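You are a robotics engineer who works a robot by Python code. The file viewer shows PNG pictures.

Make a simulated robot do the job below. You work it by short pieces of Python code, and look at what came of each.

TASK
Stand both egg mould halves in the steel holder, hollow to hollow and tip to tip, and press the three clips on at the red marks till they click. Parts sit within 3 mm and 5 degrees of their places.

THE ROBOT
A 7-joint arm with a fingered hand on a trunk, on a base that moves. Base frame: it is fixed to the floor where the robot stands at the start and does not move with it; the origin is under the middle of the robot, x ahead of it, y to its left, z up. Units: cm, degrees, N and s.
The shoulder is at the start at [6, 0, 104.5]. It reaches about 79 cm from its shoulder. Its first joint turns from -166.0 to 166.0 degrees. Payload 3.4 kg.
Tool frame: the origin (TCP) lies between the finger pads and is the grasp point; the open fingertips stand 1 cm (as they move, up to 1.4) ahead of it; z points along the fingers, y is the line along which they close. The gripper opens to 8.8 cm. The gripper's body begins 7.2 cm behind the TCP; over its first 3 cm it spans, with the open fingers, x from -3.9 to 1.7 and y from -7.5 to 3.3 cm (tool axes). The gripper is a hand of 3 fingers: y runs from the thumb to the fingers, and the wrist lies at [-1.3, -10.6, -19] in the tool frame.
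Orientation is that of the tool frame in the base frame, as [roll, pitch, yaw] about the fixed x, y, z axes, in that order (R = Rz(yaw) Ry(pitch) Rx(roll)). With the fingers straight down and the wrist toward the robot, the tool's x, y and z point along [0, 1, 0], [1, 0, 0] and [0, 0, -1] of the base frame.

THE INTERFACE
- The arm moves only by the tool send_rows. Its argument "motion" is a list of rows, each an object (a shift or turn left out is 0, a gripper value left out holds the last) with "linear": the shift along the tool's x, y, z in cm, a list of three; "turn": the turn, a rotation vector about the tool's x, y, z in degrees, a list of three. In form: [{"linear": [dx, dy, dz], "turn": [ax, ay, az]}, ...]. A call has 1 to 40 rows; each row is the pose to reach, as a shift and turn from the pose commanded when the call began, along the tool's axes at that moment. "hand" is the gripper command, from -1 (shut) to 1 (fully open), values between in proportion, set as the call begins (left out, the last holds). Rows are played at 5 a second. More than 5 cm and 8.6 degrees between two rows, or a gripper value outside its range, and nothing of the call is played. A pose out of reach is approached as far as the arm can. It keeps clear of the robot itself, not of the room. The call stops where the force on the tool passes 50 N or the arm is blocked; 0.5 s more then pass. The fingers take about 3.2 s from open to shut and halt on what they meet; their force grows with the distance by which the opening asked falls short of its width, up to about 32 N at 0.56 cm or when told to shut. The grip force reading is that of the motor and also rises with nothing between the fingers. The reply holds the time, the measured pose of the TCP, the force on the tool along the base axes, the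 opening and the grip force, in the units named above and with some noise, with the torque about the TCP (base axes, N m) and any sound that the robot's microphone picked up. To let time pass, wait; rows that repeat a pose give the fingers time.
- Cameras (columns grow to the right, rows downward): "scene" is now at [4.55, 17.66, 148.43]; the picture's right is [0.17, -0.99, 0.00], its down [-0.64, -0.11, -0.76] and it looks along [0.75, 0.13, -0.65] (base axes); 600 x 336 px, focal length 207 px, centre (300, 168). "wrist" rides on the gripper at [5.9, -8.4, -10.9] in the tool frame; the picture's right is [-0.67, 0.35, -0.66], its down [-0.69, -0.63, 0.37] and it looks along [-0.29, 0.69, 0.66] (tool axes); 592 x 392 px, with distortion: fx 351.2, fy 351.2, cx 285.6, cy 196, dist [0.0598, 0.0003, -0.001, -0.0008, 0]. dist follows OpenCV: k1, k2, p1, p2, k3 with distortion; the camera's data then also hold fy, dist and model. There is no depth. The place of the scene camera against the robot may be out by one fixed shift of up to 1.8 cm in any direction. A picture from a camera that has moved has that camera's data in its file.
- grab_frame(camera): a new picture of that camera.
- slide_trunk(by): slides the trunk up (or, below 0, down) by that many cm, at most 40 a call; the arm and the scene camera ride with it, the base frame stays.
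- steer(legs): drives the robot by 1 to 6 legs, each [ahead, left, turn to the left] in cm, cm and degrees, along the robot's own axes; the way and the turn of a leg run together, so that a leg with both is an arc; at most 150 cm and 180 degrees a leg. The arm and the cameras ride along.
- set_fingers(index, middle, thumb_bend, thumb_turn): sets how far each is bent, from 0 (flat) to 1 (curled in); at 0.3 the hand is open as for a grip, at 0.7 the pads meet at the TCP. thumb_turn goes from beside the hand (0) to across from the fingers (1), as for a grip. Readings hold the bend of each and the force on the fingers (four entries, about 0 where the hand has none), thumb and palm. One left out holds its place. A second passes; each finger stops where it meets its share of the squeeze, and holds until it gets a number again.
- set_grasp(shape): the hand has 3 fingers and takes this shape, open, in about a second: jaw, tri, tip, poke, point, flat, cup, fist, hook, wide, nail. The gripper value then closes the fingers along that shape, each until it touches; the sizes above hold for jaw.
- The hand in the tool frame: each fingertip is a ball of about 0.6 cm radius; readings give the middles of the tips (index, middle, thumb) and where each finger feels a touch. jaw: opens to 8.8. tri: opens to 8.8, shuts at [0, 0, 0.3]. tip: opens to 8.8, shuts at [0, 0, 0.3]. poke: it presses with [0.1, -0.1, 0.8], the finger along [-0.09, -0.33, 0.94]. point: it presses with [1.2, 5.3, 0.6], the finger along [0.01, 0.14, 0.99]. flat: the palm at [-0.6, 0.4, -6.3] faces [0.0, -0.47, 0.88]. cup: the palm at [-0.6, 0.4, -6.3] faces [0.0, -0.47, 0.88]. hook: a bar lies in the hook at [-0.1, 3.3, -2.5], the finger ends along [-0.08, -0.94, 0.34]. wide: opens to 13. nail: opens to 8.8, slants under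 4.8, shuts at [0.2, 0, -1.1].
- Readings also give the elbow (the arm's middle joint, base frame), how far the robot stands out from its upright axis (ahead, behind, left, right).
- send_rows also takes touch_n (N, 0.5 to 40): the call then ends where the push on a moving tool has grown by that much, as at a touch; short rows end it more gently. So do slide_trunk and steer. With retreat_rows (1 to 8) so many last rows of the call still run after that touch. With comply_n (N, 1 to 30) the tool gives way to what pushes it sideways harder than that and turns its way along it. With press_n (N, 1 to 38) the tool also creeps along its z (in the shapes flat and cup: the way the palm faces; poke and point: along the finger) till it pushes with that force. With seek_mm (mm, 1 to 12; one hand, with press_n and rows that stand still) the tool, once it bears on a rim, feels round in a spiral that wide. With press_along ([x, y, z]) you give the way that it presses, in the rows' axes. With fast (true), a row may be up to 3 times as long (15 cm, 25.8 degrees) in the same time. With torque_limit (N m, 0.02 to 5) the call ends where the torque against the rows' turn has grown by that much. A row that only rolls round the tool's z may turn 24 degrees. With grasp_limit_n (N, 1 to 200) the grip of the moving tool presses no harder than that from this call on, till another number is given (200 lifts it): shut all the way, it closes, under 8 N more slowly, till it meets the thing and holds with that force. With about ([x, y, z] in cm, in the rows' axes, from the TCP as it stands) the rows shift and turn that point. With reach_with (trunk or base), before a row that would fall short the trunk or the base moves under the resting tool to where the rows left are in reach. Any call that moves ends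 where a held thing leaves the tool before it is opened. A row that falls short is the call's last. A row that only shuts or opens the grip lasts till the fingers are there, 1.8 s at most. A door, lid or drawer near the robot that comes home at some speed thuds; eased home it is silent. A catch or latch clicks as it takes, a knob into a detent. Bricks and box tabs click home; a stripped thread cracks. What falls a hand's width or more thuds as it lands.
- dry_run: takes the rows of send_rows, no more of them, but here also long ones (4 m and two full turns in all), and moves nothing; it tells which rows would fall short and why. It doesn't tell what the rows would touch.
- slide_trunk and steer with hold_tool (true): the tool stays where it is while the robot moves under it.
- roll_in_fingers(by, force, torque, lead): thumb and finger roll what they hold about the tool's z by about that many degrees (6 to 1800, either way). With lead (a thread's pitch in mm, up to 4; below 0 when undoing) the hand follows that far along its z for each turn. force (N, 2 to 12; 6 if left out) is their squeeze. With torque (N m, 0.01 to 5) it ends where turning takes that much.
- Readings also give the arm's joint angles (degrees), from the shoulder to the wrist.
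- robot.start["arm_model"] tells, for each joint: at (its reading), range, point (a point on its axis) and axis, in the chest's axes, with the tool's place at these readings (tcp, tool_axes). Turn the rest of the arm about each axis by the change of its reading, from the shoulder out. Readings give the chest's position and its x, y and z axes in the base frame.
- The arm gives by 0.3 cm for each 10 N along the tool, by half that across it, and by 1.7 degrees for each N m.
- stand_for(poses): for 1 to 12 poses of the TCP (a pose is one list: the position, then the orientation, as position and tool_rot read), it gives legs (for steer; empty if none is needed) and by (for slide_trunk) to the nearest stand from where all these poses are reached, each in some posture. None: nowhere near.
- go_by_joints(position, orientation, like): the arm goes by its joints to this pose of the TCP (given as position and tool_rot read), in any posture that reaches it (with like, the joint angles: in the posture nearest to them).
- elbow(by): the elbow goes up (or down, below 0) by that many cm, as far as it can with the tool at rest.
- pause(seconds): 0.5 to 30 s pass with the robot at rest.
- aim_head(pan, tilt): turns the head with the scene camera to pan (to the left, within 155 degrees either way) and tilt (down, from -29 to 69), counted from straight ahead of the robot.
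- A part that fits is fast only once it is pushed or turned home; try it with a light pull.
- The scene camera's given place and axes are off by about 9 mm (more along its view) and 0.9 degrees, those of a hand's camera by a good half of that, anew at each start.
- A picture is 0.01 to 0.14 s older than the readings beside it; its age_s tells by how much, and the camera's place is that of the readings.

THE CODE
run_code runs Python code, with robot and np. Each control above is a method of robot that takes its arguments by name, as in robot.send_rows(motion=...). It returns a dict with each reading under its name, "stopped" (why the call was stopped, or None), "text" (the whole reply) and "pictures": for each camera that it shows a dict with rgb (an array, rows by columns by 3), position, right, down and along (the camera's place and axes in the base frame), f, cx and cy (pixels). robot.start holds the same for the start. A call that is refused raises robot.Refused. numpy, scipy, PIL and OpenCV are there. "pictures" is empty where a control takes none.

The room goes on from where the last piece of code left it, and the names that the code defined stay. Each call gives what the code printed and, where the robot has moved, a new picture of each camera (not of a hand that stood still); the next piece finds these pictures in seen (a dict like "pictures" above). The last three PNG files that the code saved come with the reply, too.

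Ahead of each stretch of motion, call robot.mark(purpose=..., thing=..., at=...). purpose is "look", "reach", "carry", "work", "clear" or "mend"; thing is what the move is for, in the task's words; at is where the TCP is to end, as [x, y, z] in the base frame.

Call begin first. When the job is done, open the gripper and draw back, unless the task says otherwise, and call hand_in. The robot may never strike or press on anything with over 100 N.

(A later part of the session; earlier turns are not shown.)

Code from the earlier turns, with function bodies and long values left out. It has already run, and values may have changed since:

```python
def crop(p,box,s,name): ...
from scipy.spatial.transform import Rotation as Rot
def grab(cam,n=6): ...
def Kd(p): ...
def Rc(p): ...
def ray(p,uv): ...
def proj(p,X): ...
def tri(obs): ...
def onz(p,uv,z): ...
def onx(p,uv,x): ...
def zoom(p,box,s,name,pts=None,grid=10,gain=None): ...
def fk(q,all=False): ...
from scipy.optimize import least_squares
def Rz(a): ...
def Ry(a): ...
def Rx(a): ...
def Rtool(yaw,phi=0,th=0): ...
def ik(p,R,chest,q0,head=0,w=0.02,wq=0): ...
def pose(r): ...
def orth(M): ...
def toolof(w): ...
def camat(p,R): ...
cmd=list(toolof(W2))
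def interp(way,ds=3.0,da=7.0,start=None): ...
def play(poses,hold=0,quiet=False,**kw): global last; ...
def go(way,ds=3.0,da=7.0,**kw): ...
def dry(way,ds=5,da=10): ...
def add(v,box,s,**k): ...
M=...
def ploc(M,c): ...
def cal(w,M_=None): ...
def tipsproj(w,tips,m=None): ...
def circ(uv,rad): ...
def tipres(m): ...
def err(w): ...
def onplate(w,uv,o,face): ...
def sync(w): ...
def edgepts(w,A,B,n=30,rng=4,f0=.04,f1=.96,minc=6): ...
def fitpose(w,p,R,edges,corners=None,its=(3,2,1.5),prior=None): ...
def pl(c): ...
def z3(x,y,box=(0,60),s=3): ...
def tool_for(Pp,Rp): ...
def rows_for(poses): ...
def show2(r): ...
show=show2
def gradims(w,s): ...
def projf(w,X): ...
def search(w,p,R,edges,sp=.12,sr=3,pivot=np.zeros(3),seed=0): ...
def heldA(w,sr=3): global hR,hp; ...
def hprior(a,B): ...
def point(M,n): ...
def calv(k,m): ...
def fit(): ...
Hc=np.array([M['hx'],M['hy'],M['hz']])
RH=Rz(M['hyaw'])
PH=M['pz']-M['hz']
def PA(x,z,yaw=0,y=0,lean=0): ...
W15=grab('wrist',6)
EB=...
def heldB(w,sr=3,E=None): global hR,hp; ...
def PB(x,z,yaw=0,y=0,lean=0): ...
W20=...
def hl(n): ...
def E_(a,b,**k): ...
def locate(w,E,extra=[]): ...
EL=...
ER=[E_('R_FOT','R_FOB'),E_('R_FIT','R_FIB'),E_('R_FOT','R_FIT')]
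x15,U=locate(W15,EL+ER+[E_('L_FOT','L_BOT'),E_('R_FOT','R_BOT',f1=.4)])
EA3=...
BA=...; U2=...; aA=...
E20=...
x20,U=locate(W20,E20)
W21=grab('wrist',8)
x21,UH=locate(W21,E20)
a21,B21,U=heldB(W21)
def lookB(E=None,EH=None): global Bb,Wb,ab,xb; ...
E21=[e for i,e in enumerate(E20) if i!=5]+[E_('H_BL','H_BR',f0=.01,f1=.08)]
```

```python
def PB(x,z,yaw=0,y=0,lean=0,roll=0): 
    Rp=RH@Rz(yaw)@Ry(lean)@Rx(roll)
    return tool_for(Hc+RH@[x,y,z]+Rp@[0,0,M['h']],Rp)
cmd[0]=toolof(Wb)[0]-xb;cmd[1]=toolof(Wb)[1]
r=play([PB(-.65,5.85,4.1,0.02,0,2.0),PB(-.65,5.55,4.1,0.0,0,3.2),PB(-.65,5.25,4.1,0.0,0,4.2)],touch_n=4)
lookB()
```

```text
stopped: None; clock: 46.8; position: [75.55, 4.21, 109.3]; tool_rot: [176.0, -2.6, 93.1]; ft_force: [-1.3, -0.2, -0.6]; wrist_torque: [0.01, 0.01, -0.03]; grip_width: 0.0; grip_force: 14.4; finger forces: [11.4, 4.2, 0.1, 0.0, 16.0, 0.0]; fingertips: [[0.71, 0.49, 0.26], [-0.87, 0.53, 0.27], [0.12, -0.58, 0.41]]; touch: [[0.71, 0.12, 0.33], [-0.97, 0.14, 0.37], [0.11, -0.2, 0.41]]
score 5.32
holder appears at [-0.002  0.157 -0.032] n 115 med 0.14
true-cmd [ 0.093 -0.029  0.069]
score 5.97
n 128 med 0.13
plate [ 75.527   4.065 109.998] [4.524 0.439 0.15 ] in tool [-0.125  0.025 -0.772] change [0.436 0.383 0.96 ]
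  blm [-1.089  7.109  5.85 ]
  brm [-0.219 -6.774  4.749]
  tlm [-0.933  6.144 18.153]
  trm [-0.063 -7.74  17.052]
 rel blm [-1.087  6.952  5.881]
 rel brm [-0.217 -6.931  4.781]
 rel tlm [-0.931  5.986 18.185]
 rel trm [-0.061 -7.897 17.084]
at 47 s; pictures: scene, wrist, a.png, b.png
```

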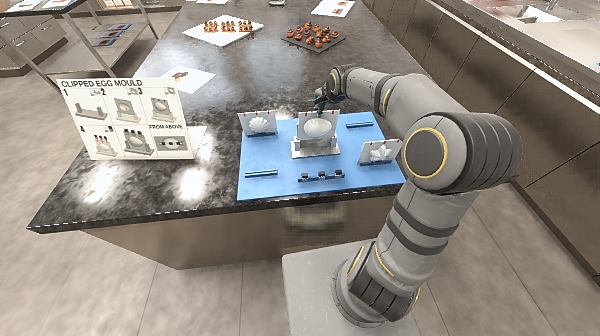

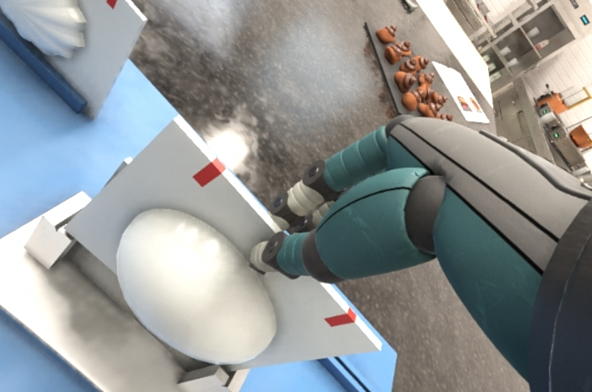

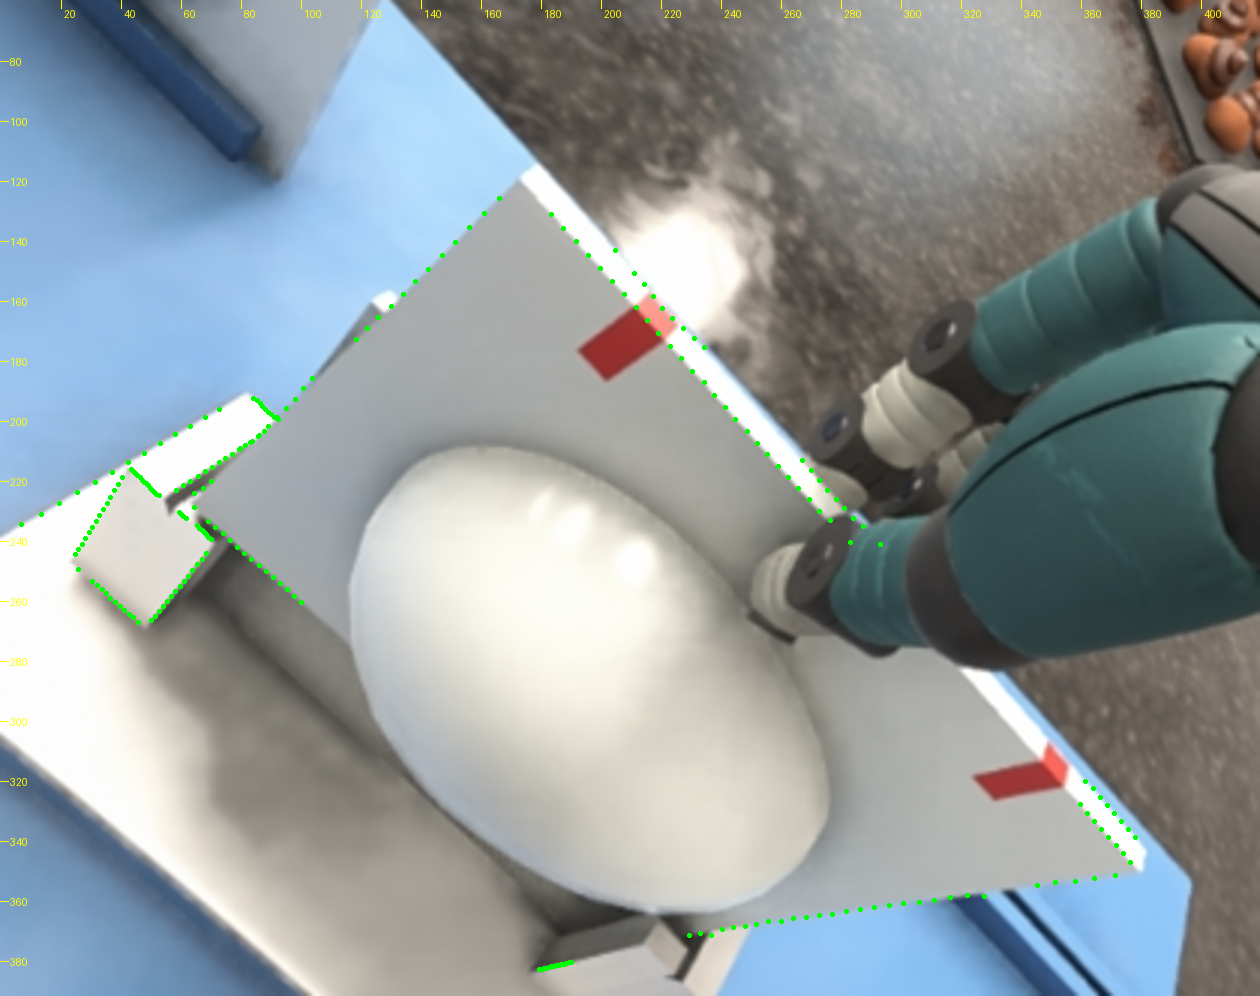

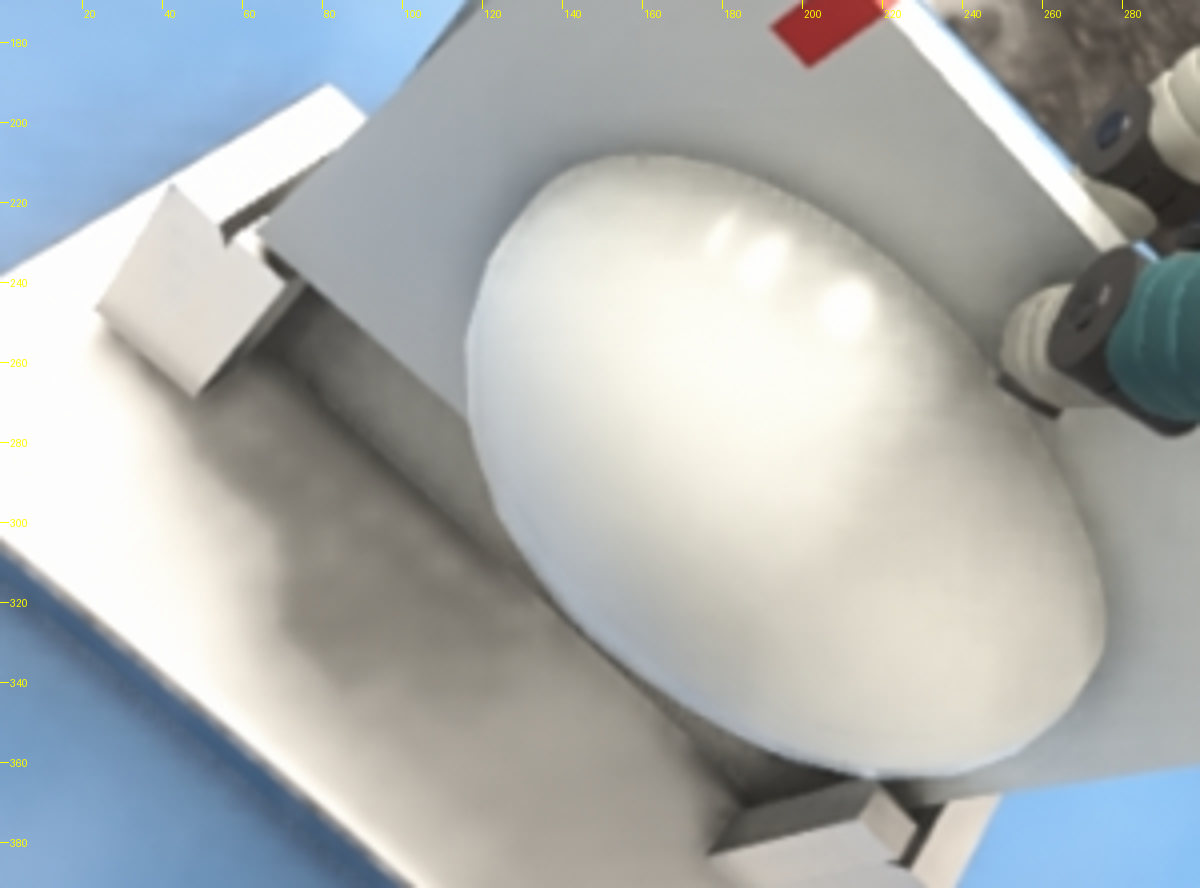

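```python
cmd[0]=(cmd[0]+toolof(Wb)[0]-xb)/2;cmd[1]=toolof(Wb)[1]
r=play([PB(-.4,5.28,1.0,0.0,-.3,4.5),PB(-.2,5.25,-1.5,0.0,-1,4.5),PB(-.15,5.2,-3,0.0,-1.2,4.3),PB(-.15,5.12,-3,0.0,-1.2,3.9),PB(-.15,4.95,-3,0.0,-1.2,2.9),PB(-.15,4.7,-3,0,-1.2,1.7),PB(-.18,4.4,-2.5,0,-.8,.6),PB(-.2,4.1,-1.5,0,-.4,0)],touch_n=4)
lookB()
```

```text
stopped: None; clock: 49.0; position: [75.98, 5.06, 107.9]; tool_rot: [175.3, 1.4, 87.7]; ft_force: [-0.4, 0.5, -1.1]; wrist_torque: [-0.03, 0.01, -0.02]; grip_width: 0.0; grip_force: 14.2; finger forces: [11.3, 4.7, 0.0, 0.1, 16.3, 0.0]; fingertips: [[0.71, 0.49, 0.26], [-0.87, 0.53, 0.27], [0.1, -0.63, 0.25]]; touch: [[0.74, 0.22, 0.29], [-0.95, 0.16, 0.27], [0.13, -0.15, 0.42]]
score 5.38
holder appears at [ 0.032 -0.026  0.074] n 121 med 0.1
true-cmd [ 0.024 -0.018 -0.128]
score 5.47
n 137 med 0.13
plate [ 75.879   4.783 108.78 ] [ 0.388  0.235 -3.091] in tool [-0.143  0.064 -0.766] change [ 0.642  0.31  -1.986]
  blm [-0.287  7.     4.091]
  brm [-0.195 -6.953  3.997]
  tlm [-0.236  6.917 16.433]
  trm [-0.144 -7.036 16.338]
 rel blm [-0.319  7.026  4.017]
 rel brm [-0.227 -6.927  3.922]
 rel tlm [-0.268  6.943 16.358]
 rel trm [-0.176 -7.011 16.264]
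at 49 s; pictures: scene, wrist, a.png, b.png
```

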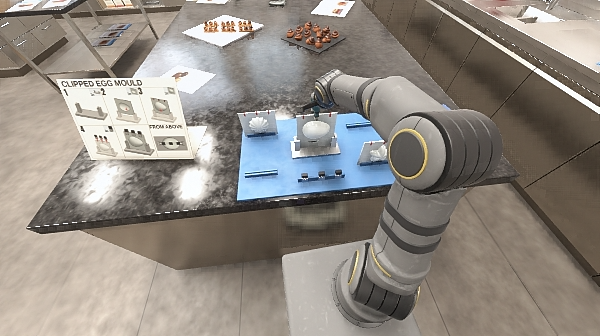

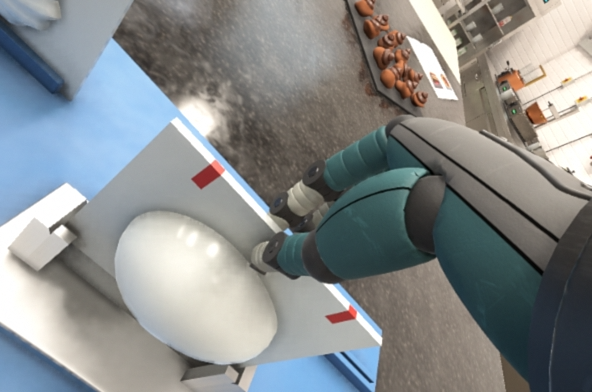

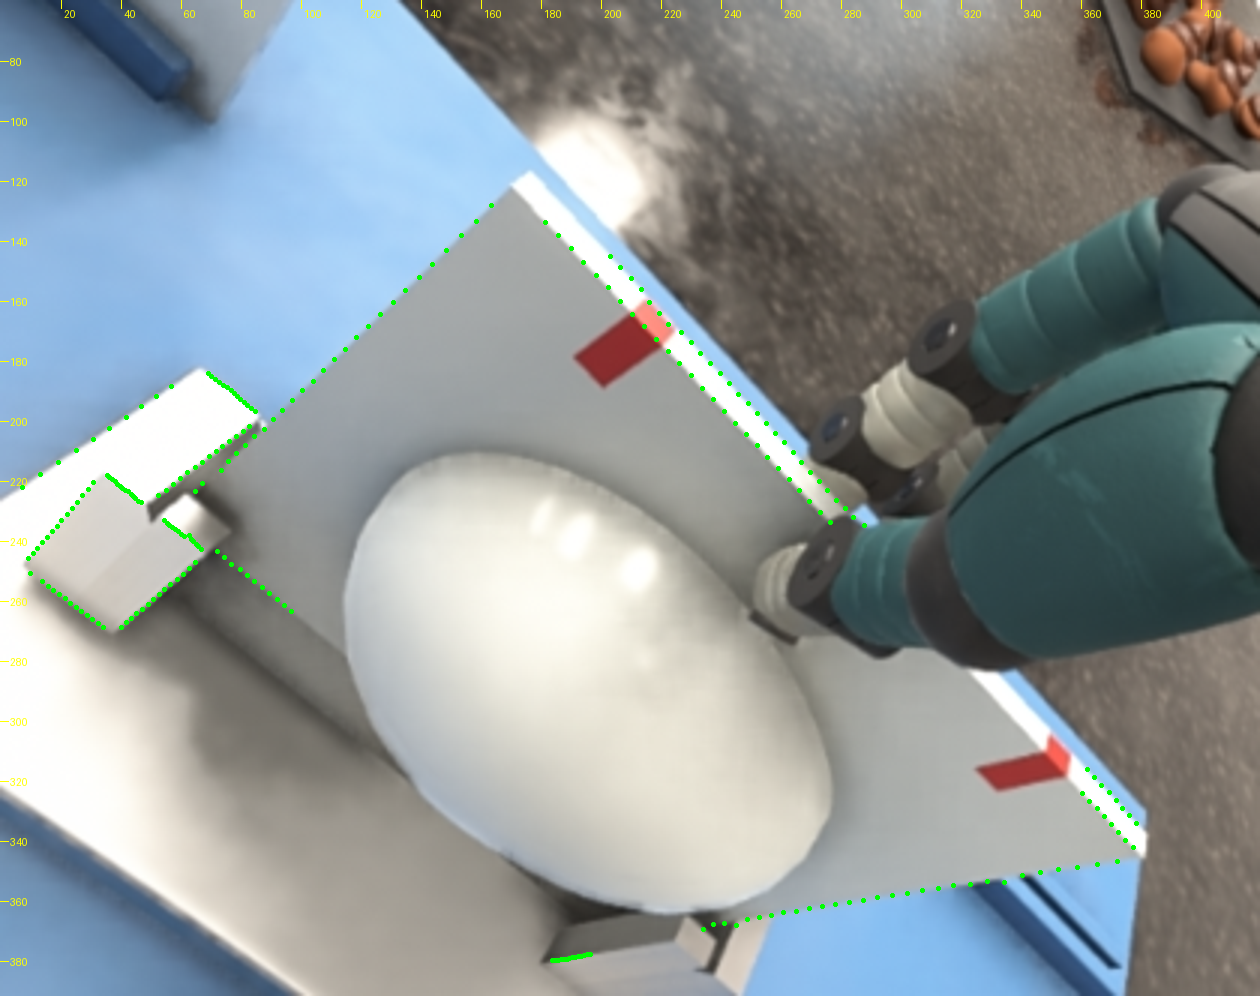

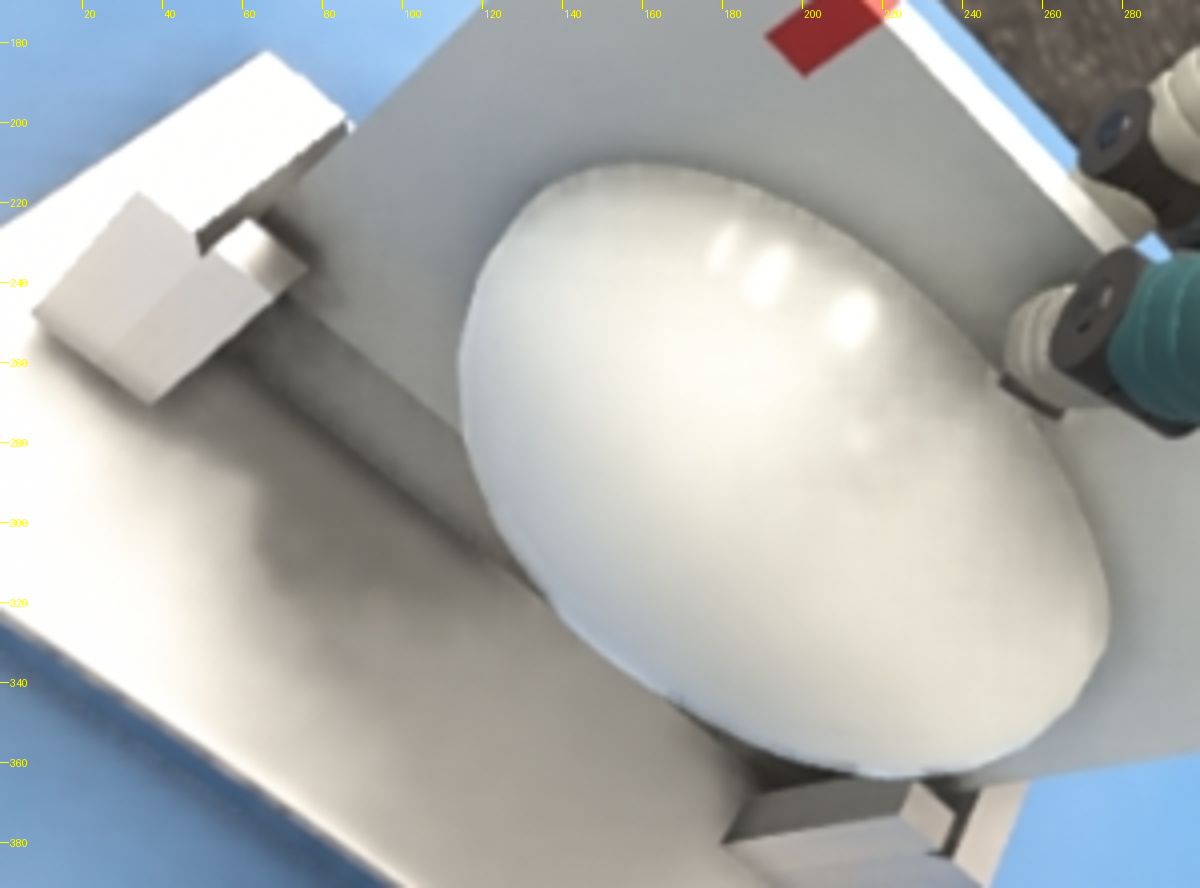

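```python
cmd[0]=(cmd[0]+toolof(Wb)[0]-xb)/2;cmd[1]=toolof(Wb)[1]
r=play([PB(-.22,z,0,0,0,0) for z in(3.5,3.0,2.5,2.1,1.85,1.7)],touch_n=3)
EB2=EB[:4]+[(pl('tlf'),pl('blf'),dict(f1=.55)),(pl('trf'),pl('brf'),dict(f1=.55))]
lookB(E=EB2)
```

```text
stopped: None; clock: 50.5; position: [75.75, 5.01, 105.81]; tool_rot: [175.4, 2.0, 87.3]; ft_force: [-1.0, 0.2, 1.1]; wrist_torque: [-0.01, 0.04, -0.02]; grip_width: 0.0; grip_force: 14.4; finger forces: [11.5, 6.0, 0.0, 0.0, 16.3, 0.0]; fingertips: [[0.71, 0.49, 0.26], [-0.87, 0.53, 0.27], [0.1, -0.63, 0.25]]; touch: [[0.8, 0.2, 0.33], [-0.87, 0.17, 0.39], [0.1, -0.25, 0.39]]
score 5.42
holder appears at [ 0.012  0.107 -0.008] n 113 med 0.12
true-cmd [-0.121  0.027  0.121]
score 6.18
n 128 med 0.12
plate [ 75.723   4.985 106.569] [-0.069 -0.784 -3.415] in tool [-0.138  0.033 -0.786] change [-1.085  0.01  -0.156]
  blm [-0.197  7.095  1.825]
  brm [-0.184 -6.859  1.841]
  tlm [-0.366  7.109 14.165]
  trm [-0.352 -6.844 14.182]
 rel blm [-0.209  6.988  1.832]
 rel brm [-0.196 -6.966  1.849]
 rel tlm [-0.378  7.003 14.173]
 rel trm [-0.365 -6.951 14.19 ]
at 51 s; pictures: scene, wrist, a.png, b.png
```

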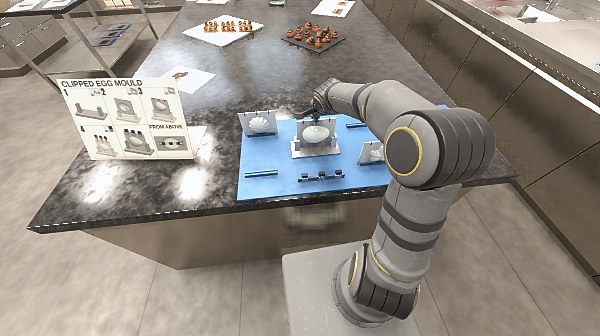

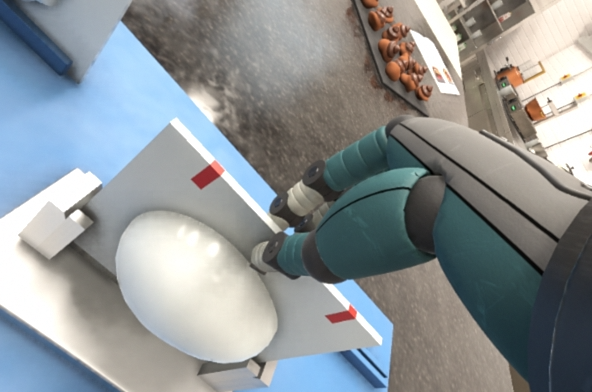

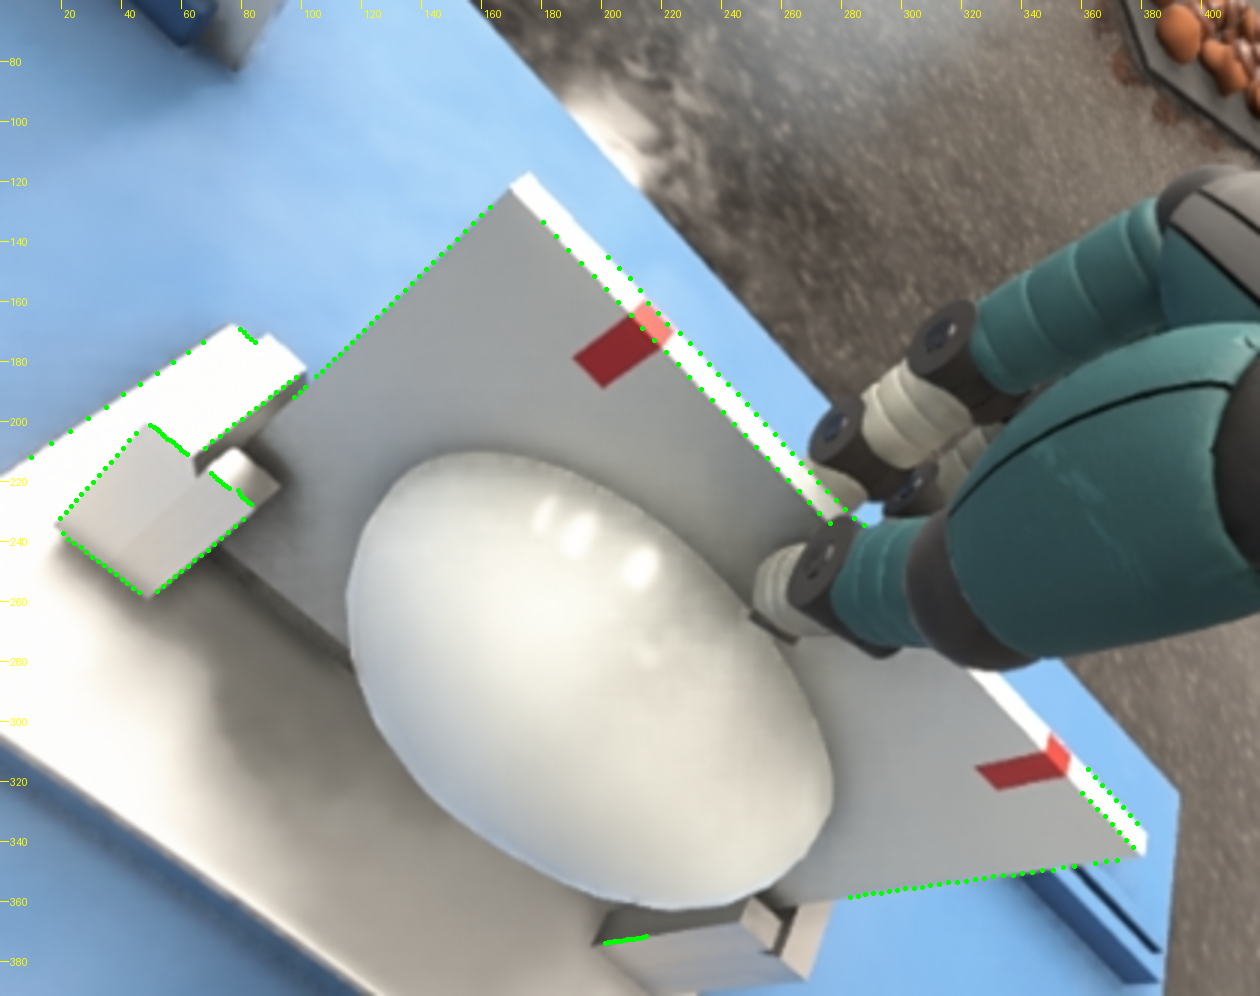

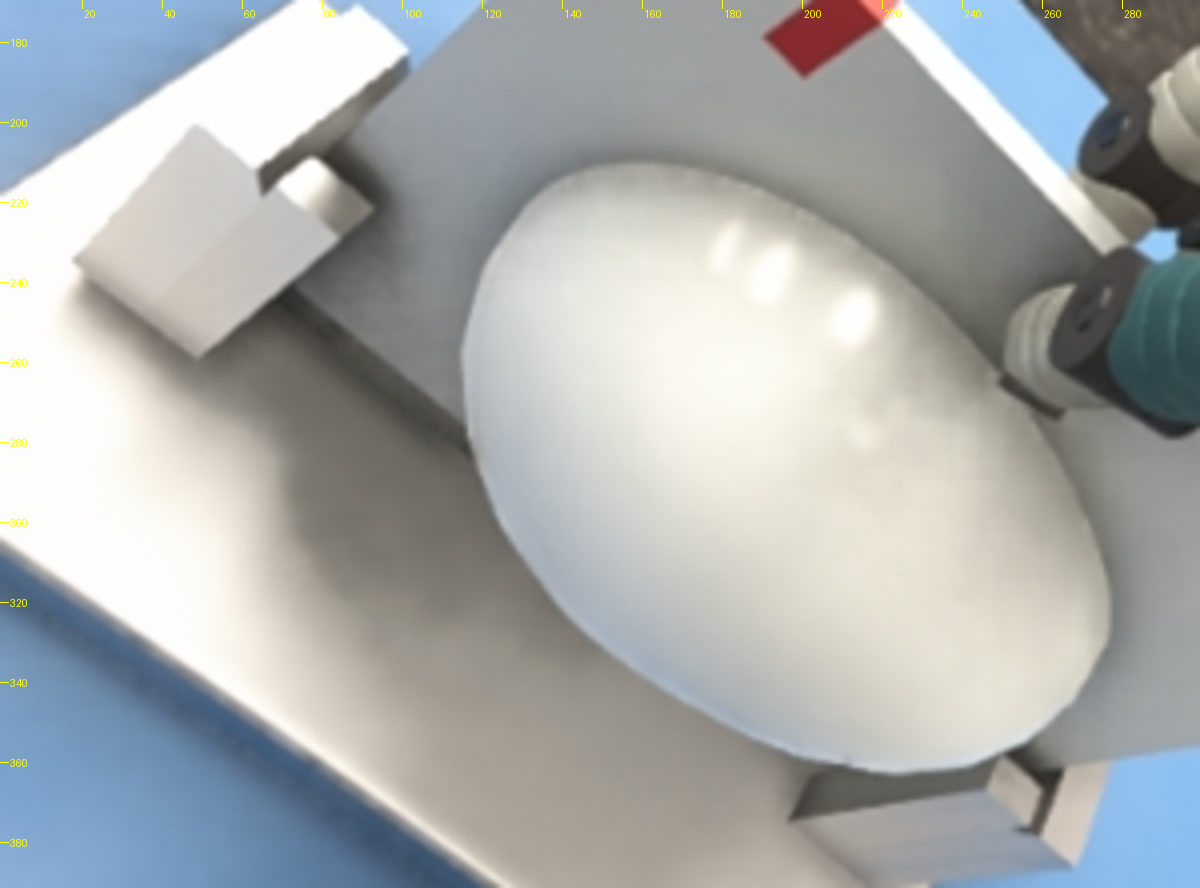

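```python
robot.mark(purpose='clear',thing='second egg mould half',at=cmd[0].tolist())
r=play([tuple(cmd)],hand=-0.3)
print(r['text'][:300])
W22=grab('wrist',8)
x22,UH=locate(W22,E21)
zoom(W22,(0,60,420,392),3,'a.png',grid=20,pts=proj(cal(W22),[Hc+x22+RH@[x,y,M['h']] for x in(-.42,.42) for y in(-6.98,6.98)]))
zoom(W22,(110,130,250,260),8,'b.png')
```

```text
stopped: None; clock: 52.1; position: [75.75, 5.01, 105.78]; tool_rot: [175.4, 2.0, 87.3]; ft_force: [0.6, -0.4, -0.2]; mean force: [-0.2, -0.04, 0.52]; wrist_torque: [0.02, 0.0, -0.02]; grip_width: 2.93; grip_force: 0.0; finger forces: [0.1, 0.1, 0.0, 0.0, 0.1, 0.0]; fingertips: [[0.38, 2.13, 0.35], [-0.97, 2.14, 0.4], [0.03, -2.22, 0.34]]
clock: 52.1
position: [75.75, 5.01, 105.78]
tool_rot: [175.4, 2.0, 87.3]
ft_force: [0.6, -0.4, -0.2]
mean force: [-0.2, -0.04, 0.52]
wrist_torque: [0.02, 0.0, -0.02]
grip_width: 2.93
grip_force: 0.0
shape: jaw
bend: [0.56, 0.56, 0.57, 1.0]
finger forces: [0.1, 0.1, 0.0, 0.0, 0.1, 0.0]
fingertips: [[
score 5.49
holder appears at [0.012 0.112 0.011] n 113 med 0.09
at 52 s; pictures: scene, wrist, a.png, b.png
```

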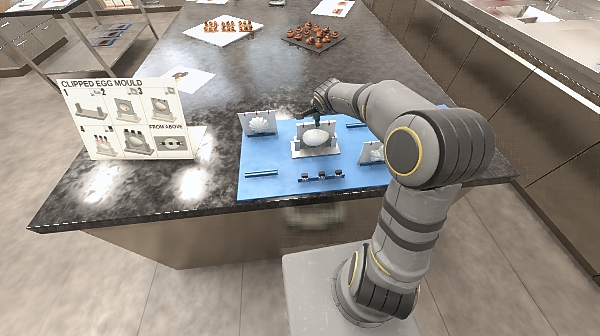

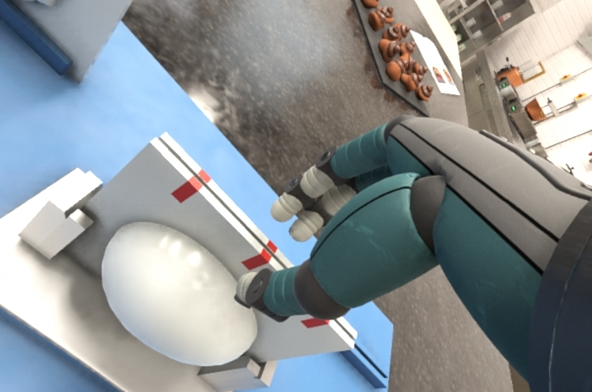

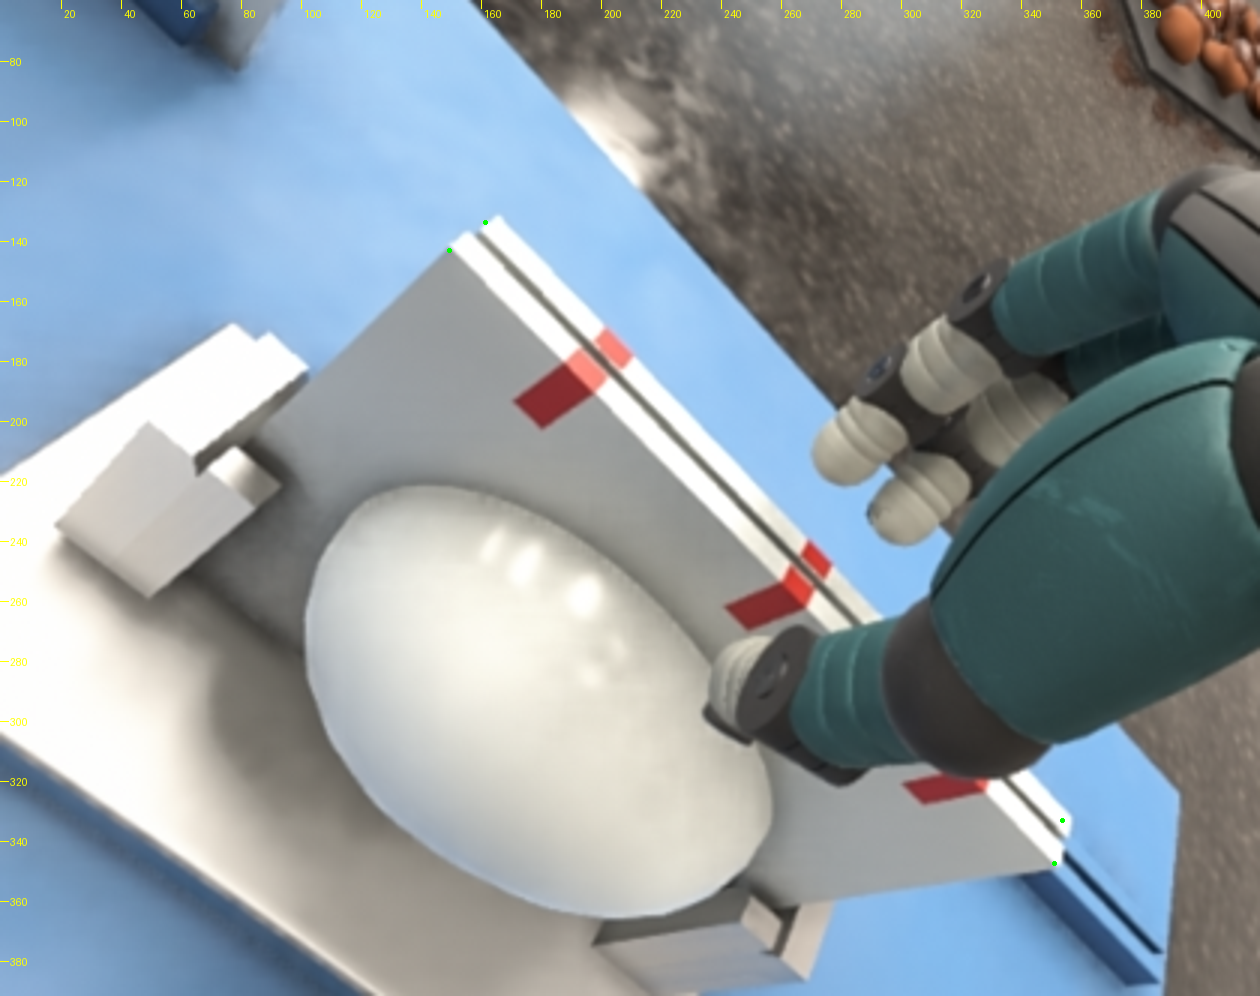

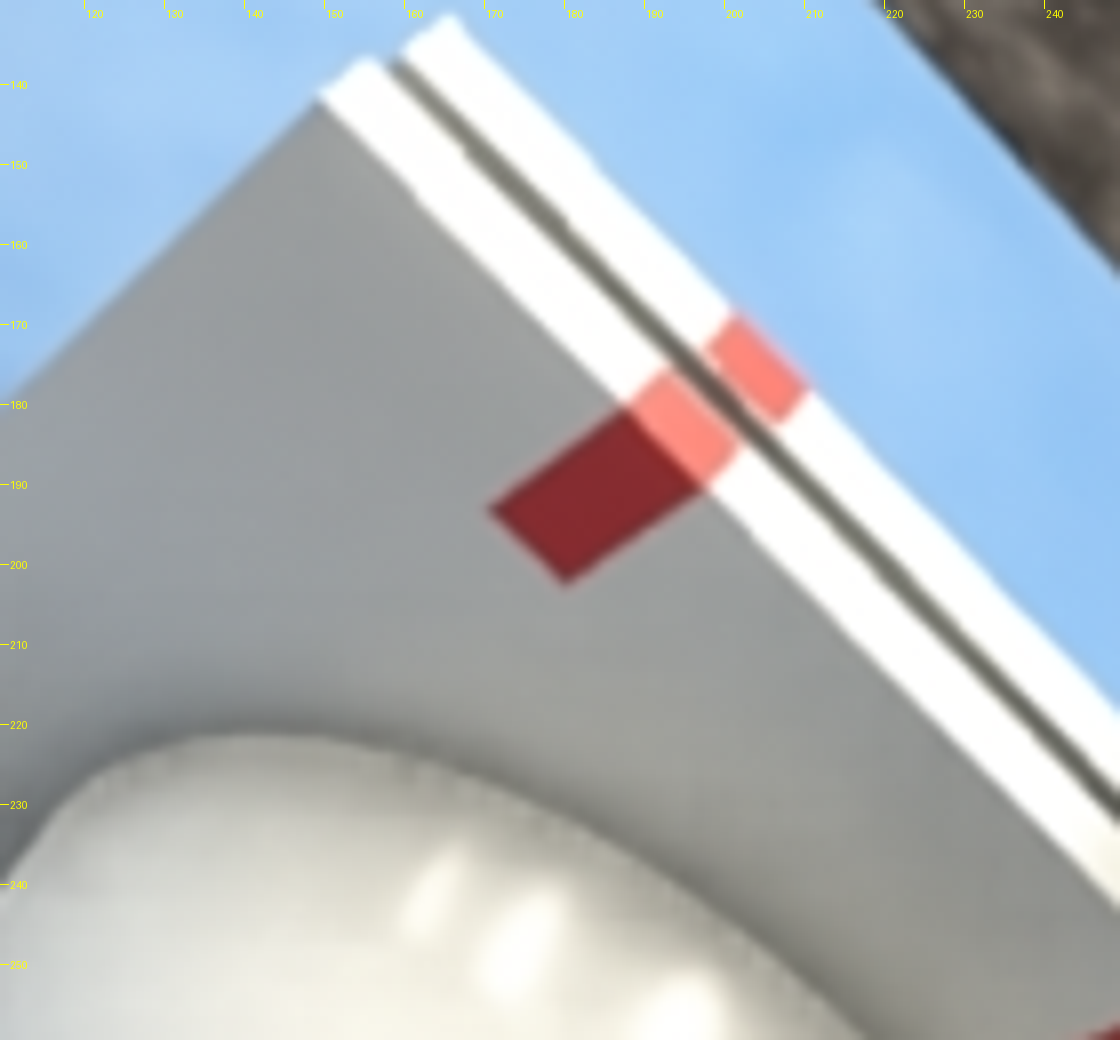

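```python
def onH(w,x,uv,z): return RH.T@(onz(cal(w),uv,Hc[2]+x[2]+z)-Hc-x)
bx_=(110,130)
for n,q in dict(Bfront=(316,98),Bback=(371,54),Afront=(397,52),Aback=(450,12),markB=(684,428),markA=(757,367)).items(): print(n,onH(W22,x22,z3(*q,bx_,8),M['h']))
for n,q in dict(Bfr=(1061,867),Abr=(1072,820),markB2=(798,584),markA2=(816,559)).items(): print(n,onH(W22,x22,z3(*q),M['h']))
Cs={k:np.array([M[k+'x'],M[k+'y'],M['cz']]) for k in('C1','C2','C3')}
q0=np.array(last['joint angles']);print(q0)
for tz in(111,105,101,98):
    ch=np.array([19.2,4,tz]);print(tz)
    for p in(Cs['C2']-[0,0,.5],Cs['C1']-[0,0,.5],Cs['C3']-[0,0,.5],[76,5,106.5],[76.3,9.4,110]):
        q,e=ik(p,Rtool(-3.5),ch,q0,wq=1e-4);print('  ',p,q.round(),round(e,2))
# clip geometry from earlier views
def onC(k,uv,c,axis,val):
    a,v=ray(calv(k,M),uv);a=RH.T@(a-Cs[c]);v=RH.T@v;return a+v*(val-a[axis])/v[axis]
for n,q in dict(legF=(400,315),backF=(495,303),blockF=(512,298),blockB=(590,380),legB=(515,420)).items():print(n,onC('W4',z3(*q,(0,235),8),'C1',1,-1.08))
for n,q in dict(legF=(378,598),backF=(408,512),blockF=(422,497),blockB=(497,468),top=(447,420)).items():print(n,onC('W0',z3(*q,(0,0),8),'C2',1,-1.08))
```

```text
Bfront [-0.383  7.028 12.342]
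Bback [ 0.09   7.033 12.342]
Afront [ 0.229  6.964 12.342]
Aback [ 0.704  6.958 12.342]
markB [-0.191  4.598 12.342]
markA [ 0.507  4.527 12.342]
Bfr [-0.367 -7.147 12.342]
Abr [ 0.595 -7.214 12.342]
markB2 [-0.17  -0.028 12.342]
markA2 [ 0.48  -0.117 12.342]
[ 27.8  15.9  33.2 104.5 -33.3  23.4  29.2]
111
   [61.104  5.747 94.892] [  35.    2.   38.  142. -100.    5.  104.] 0.0
   [61.471 11.717 94.892] [ 20.   5.  36. 139. -87.  14. 101.] 0.0
   [60.724 -0.222 94.892] [  27.    2.   16.  142.   99.    4. -106.] 0.0
   [76, 5, 106.5] [ 30.  19.  36.  99. -27.  31.  24.] 0.0
   [76.3, 9.4, 110] [ 24.  18.  37.  93. -29.  39.  29.] 0.0
105
   [61.104  5.747 94.892] [ 21. -10.  23. 139.   1.  13.   6.] 0.0
   [61.471 11.717 94.892] [ 22.  -8.  37. 136. -25.  16.  41.] 0.0
   [60.724 -0.222 94.892] [ 18.  -9.   7. 139.  23.  14. -28.] 0.0
   [76, 5, 106.5] [ 32.  16.  39.  91. -21.  41.  17.] 0.0
   [76.3, 9.4, 110] [ 25.  17.  39.  84. -24.  49.  24.] 0.0
101
   [61.104  5.747 94.892] [ 26. -16.  26. 136.  10.  22.  -3.] 0.0
   [61.471 11.717 94.892] [ 17. -13.  30. 133. -11.  23.  27.] 0.0
   [60.724 -0.222 94.892] [ 14. -14.   3. 135.  14.  22. -19.] 0.0
   [76, 5, 106.5] [ 32.  15.  39.  85. -18.  48.  15.] 0.0
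   [76.3, 9.4, 110] [ 24.  17.  39.  76. -23.  56.  21.] 0.0
98
   [61.104  5.747 94.892] [ 20. -18.  20. 132.   7.  28.  -1.] 0.0
   [61.471 11.717 94.892] [ 15. -16.  27. 129.  -6.  29.  22.] 0.0
   [60.724 -0.222 94.892] [ 24. -17.  11. 132.  17.  29. -21.] 0.0
   [76, 5, 106.5] [ 31.  15.  40.  79. -18.  53.  14.] 0.0
   [76.3, 9.4, 110] [ 22.  18.  39.  69. -24.  62.  20.] 0.0
legF [-0.764 -1.08  -3.564]
backF [-0.616 -1.08  -1.531]
blockF [-0.621 -1.08  -1.124]
blockB [ 0.499 -1.08  -1.437]
legB [ 0.788 -1.08  -3.767]
legF [-0.715 -1.08  -3.658]
backF [-0.746 -1.08  -1.717]
blockF [-0.604 -1.08  -1.466]
blockB [ 0.5   -1.08  -1.387]
top [-0.66  -1.08   0.163]
at 52 s; pictures: none, as the robot has not moved
```

```python
cmd[0]=(cmd[0]+toolof(W22)[0]-x22)/2
RC=Rtool(-3.5)
C=Cs['C2']
robot.mark(purpose='reach',thing='middle clip',at=(C-[0,0,.45]).tolist())
r=go([(cmd[0]+[-1.5,0,1.6],cmd[1]),(C+[0,0.15,12.6],RC)],ds=2.8)
W23=grab('wrist',8);err(W23)
z0=r['chest position'][2]
r=robot.slide_trunk(by=-10);show(r);print(r['chest position'],r['joint angles']);last=r
cmd[0]=cmd[0]+[0,0,r['chest position'][2]-z0]
W24=grab('wrist',8);S24=grab('scene',6);err(W24)
Cn=[c+'_'+k for c in Cs for k in('FL','FR','BL','BR')]
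zoom(W24,(100,120,380,392),4,'a.png',grid=20,pts=proj(cal(W24),[point(M,n) for n in Cn]))
```

```text
stopped: None; clock: 54.6; position: [61.48, 5.76, 108.09]; tool_rot: [-179.6, 0.3, 86.8]; ft_force: [0.6, -0.3, 0.2]; wrist_torque: [-0.01, 0.03, 0.02]; grip_width: 2.93; grip_force: 0.2; finger forces: [0.0, 0.0, 0.0, 0.0, 0.0, 0.0]; fingertips: [[0.38, 2.13, 0.35], [-0.97, 2.14, 0.4], [0.03, -2.22, 0.34]]
tool [ 61.272   5.855 107.948] minus cmd [ 0.168 -0.042 -0.044] rot(base) [-0.145  0.42   0.246]
stopped: None; clock: 56.4; position: [61.43, 5.71, 98.18]; tool_rot: [-179.6, 0.3, 86.8]; ft_force: [0.0, 0.9, -0.2]; wrist_torque: [0.0, -0.02, 0.02]; grip_width: 2.93; grip_force: 0.1; finger forces: [0.1, 0.0, 0.1, 0.0, 0.0, 0.0]; fingertips: [[0.38, 2.13, 0.35], [-0.97, 2.14, 0.4], [0.03, -2.22, 0.34]]
[19.16, 4.17, 101.16] [31.8, -19.1, 29.9, 131.0, 15.2, 29.6, -8.0]
tool [61.309  5.768 98.123] minus cmd [ 0.205 -0.129 -0.039] rot(base) [-0.249  0.394  0.268]
at 56 s; pictures: scene, wrist, a.png
```

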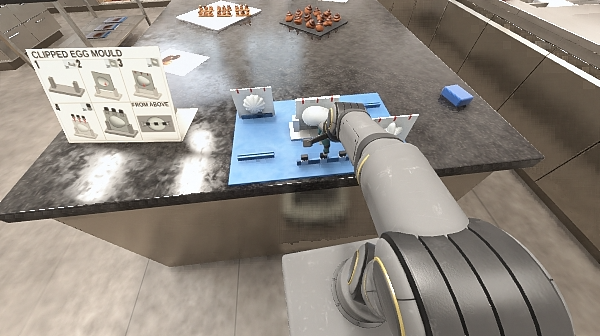

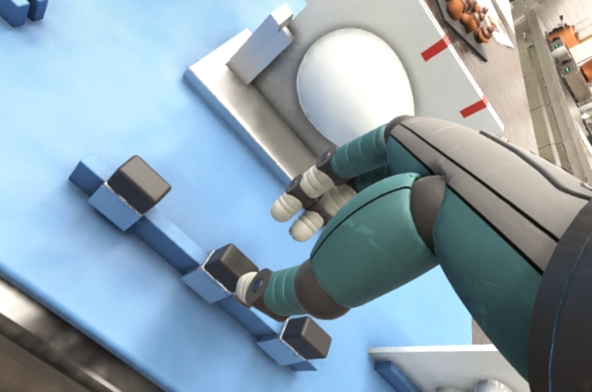

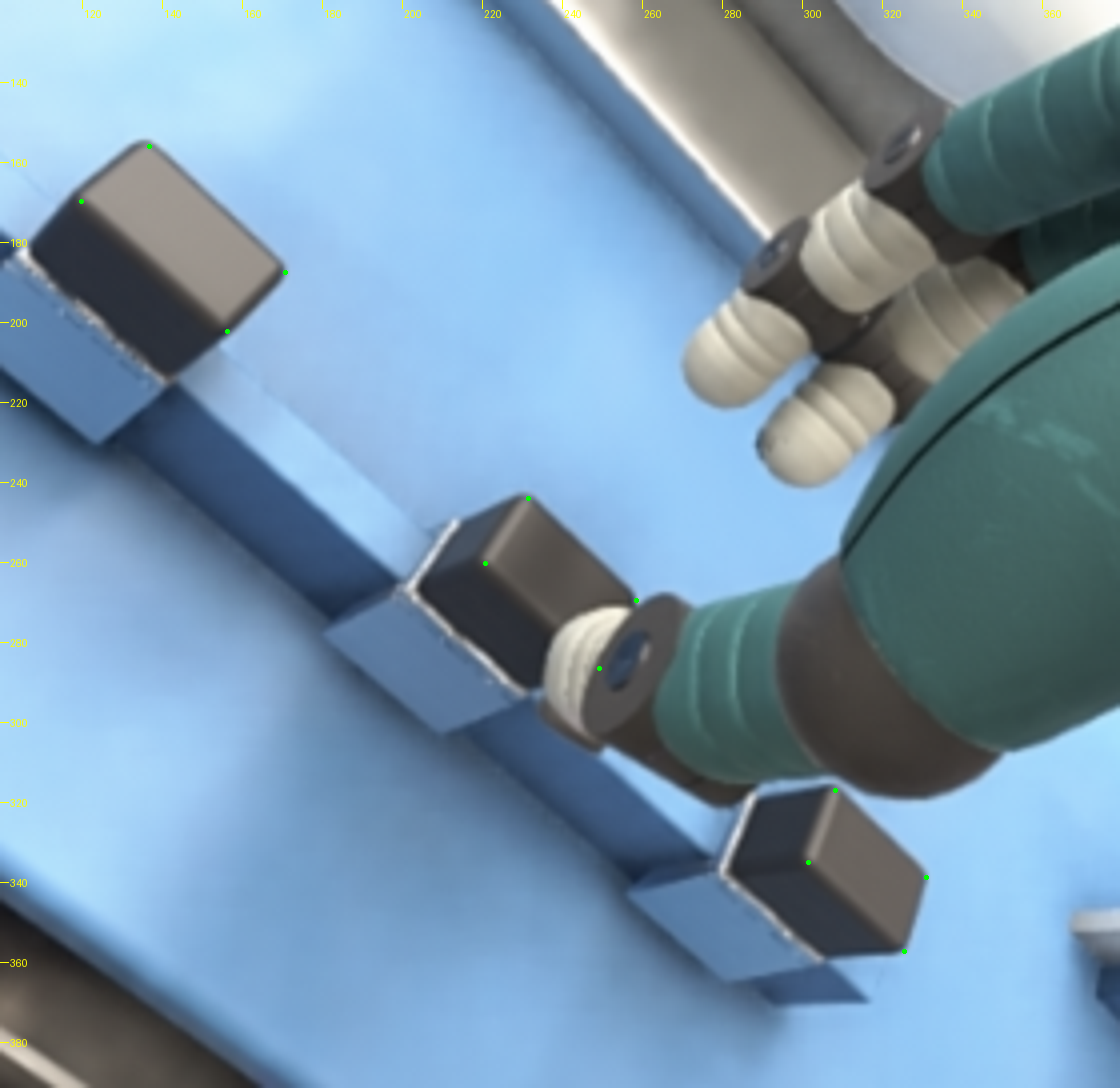

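```python
zoom(W24,(245,300,340,380),12,'a.png',gain=(20,200))
zoom(W24,(170,230,270,315),11,'b.png',gain=(20,200))
zoom(W24,(60,140,180,240),9,'c.png',gain=(20,200))
```

```text
at 56 s; pictures: a.png, b.png, c.png
```

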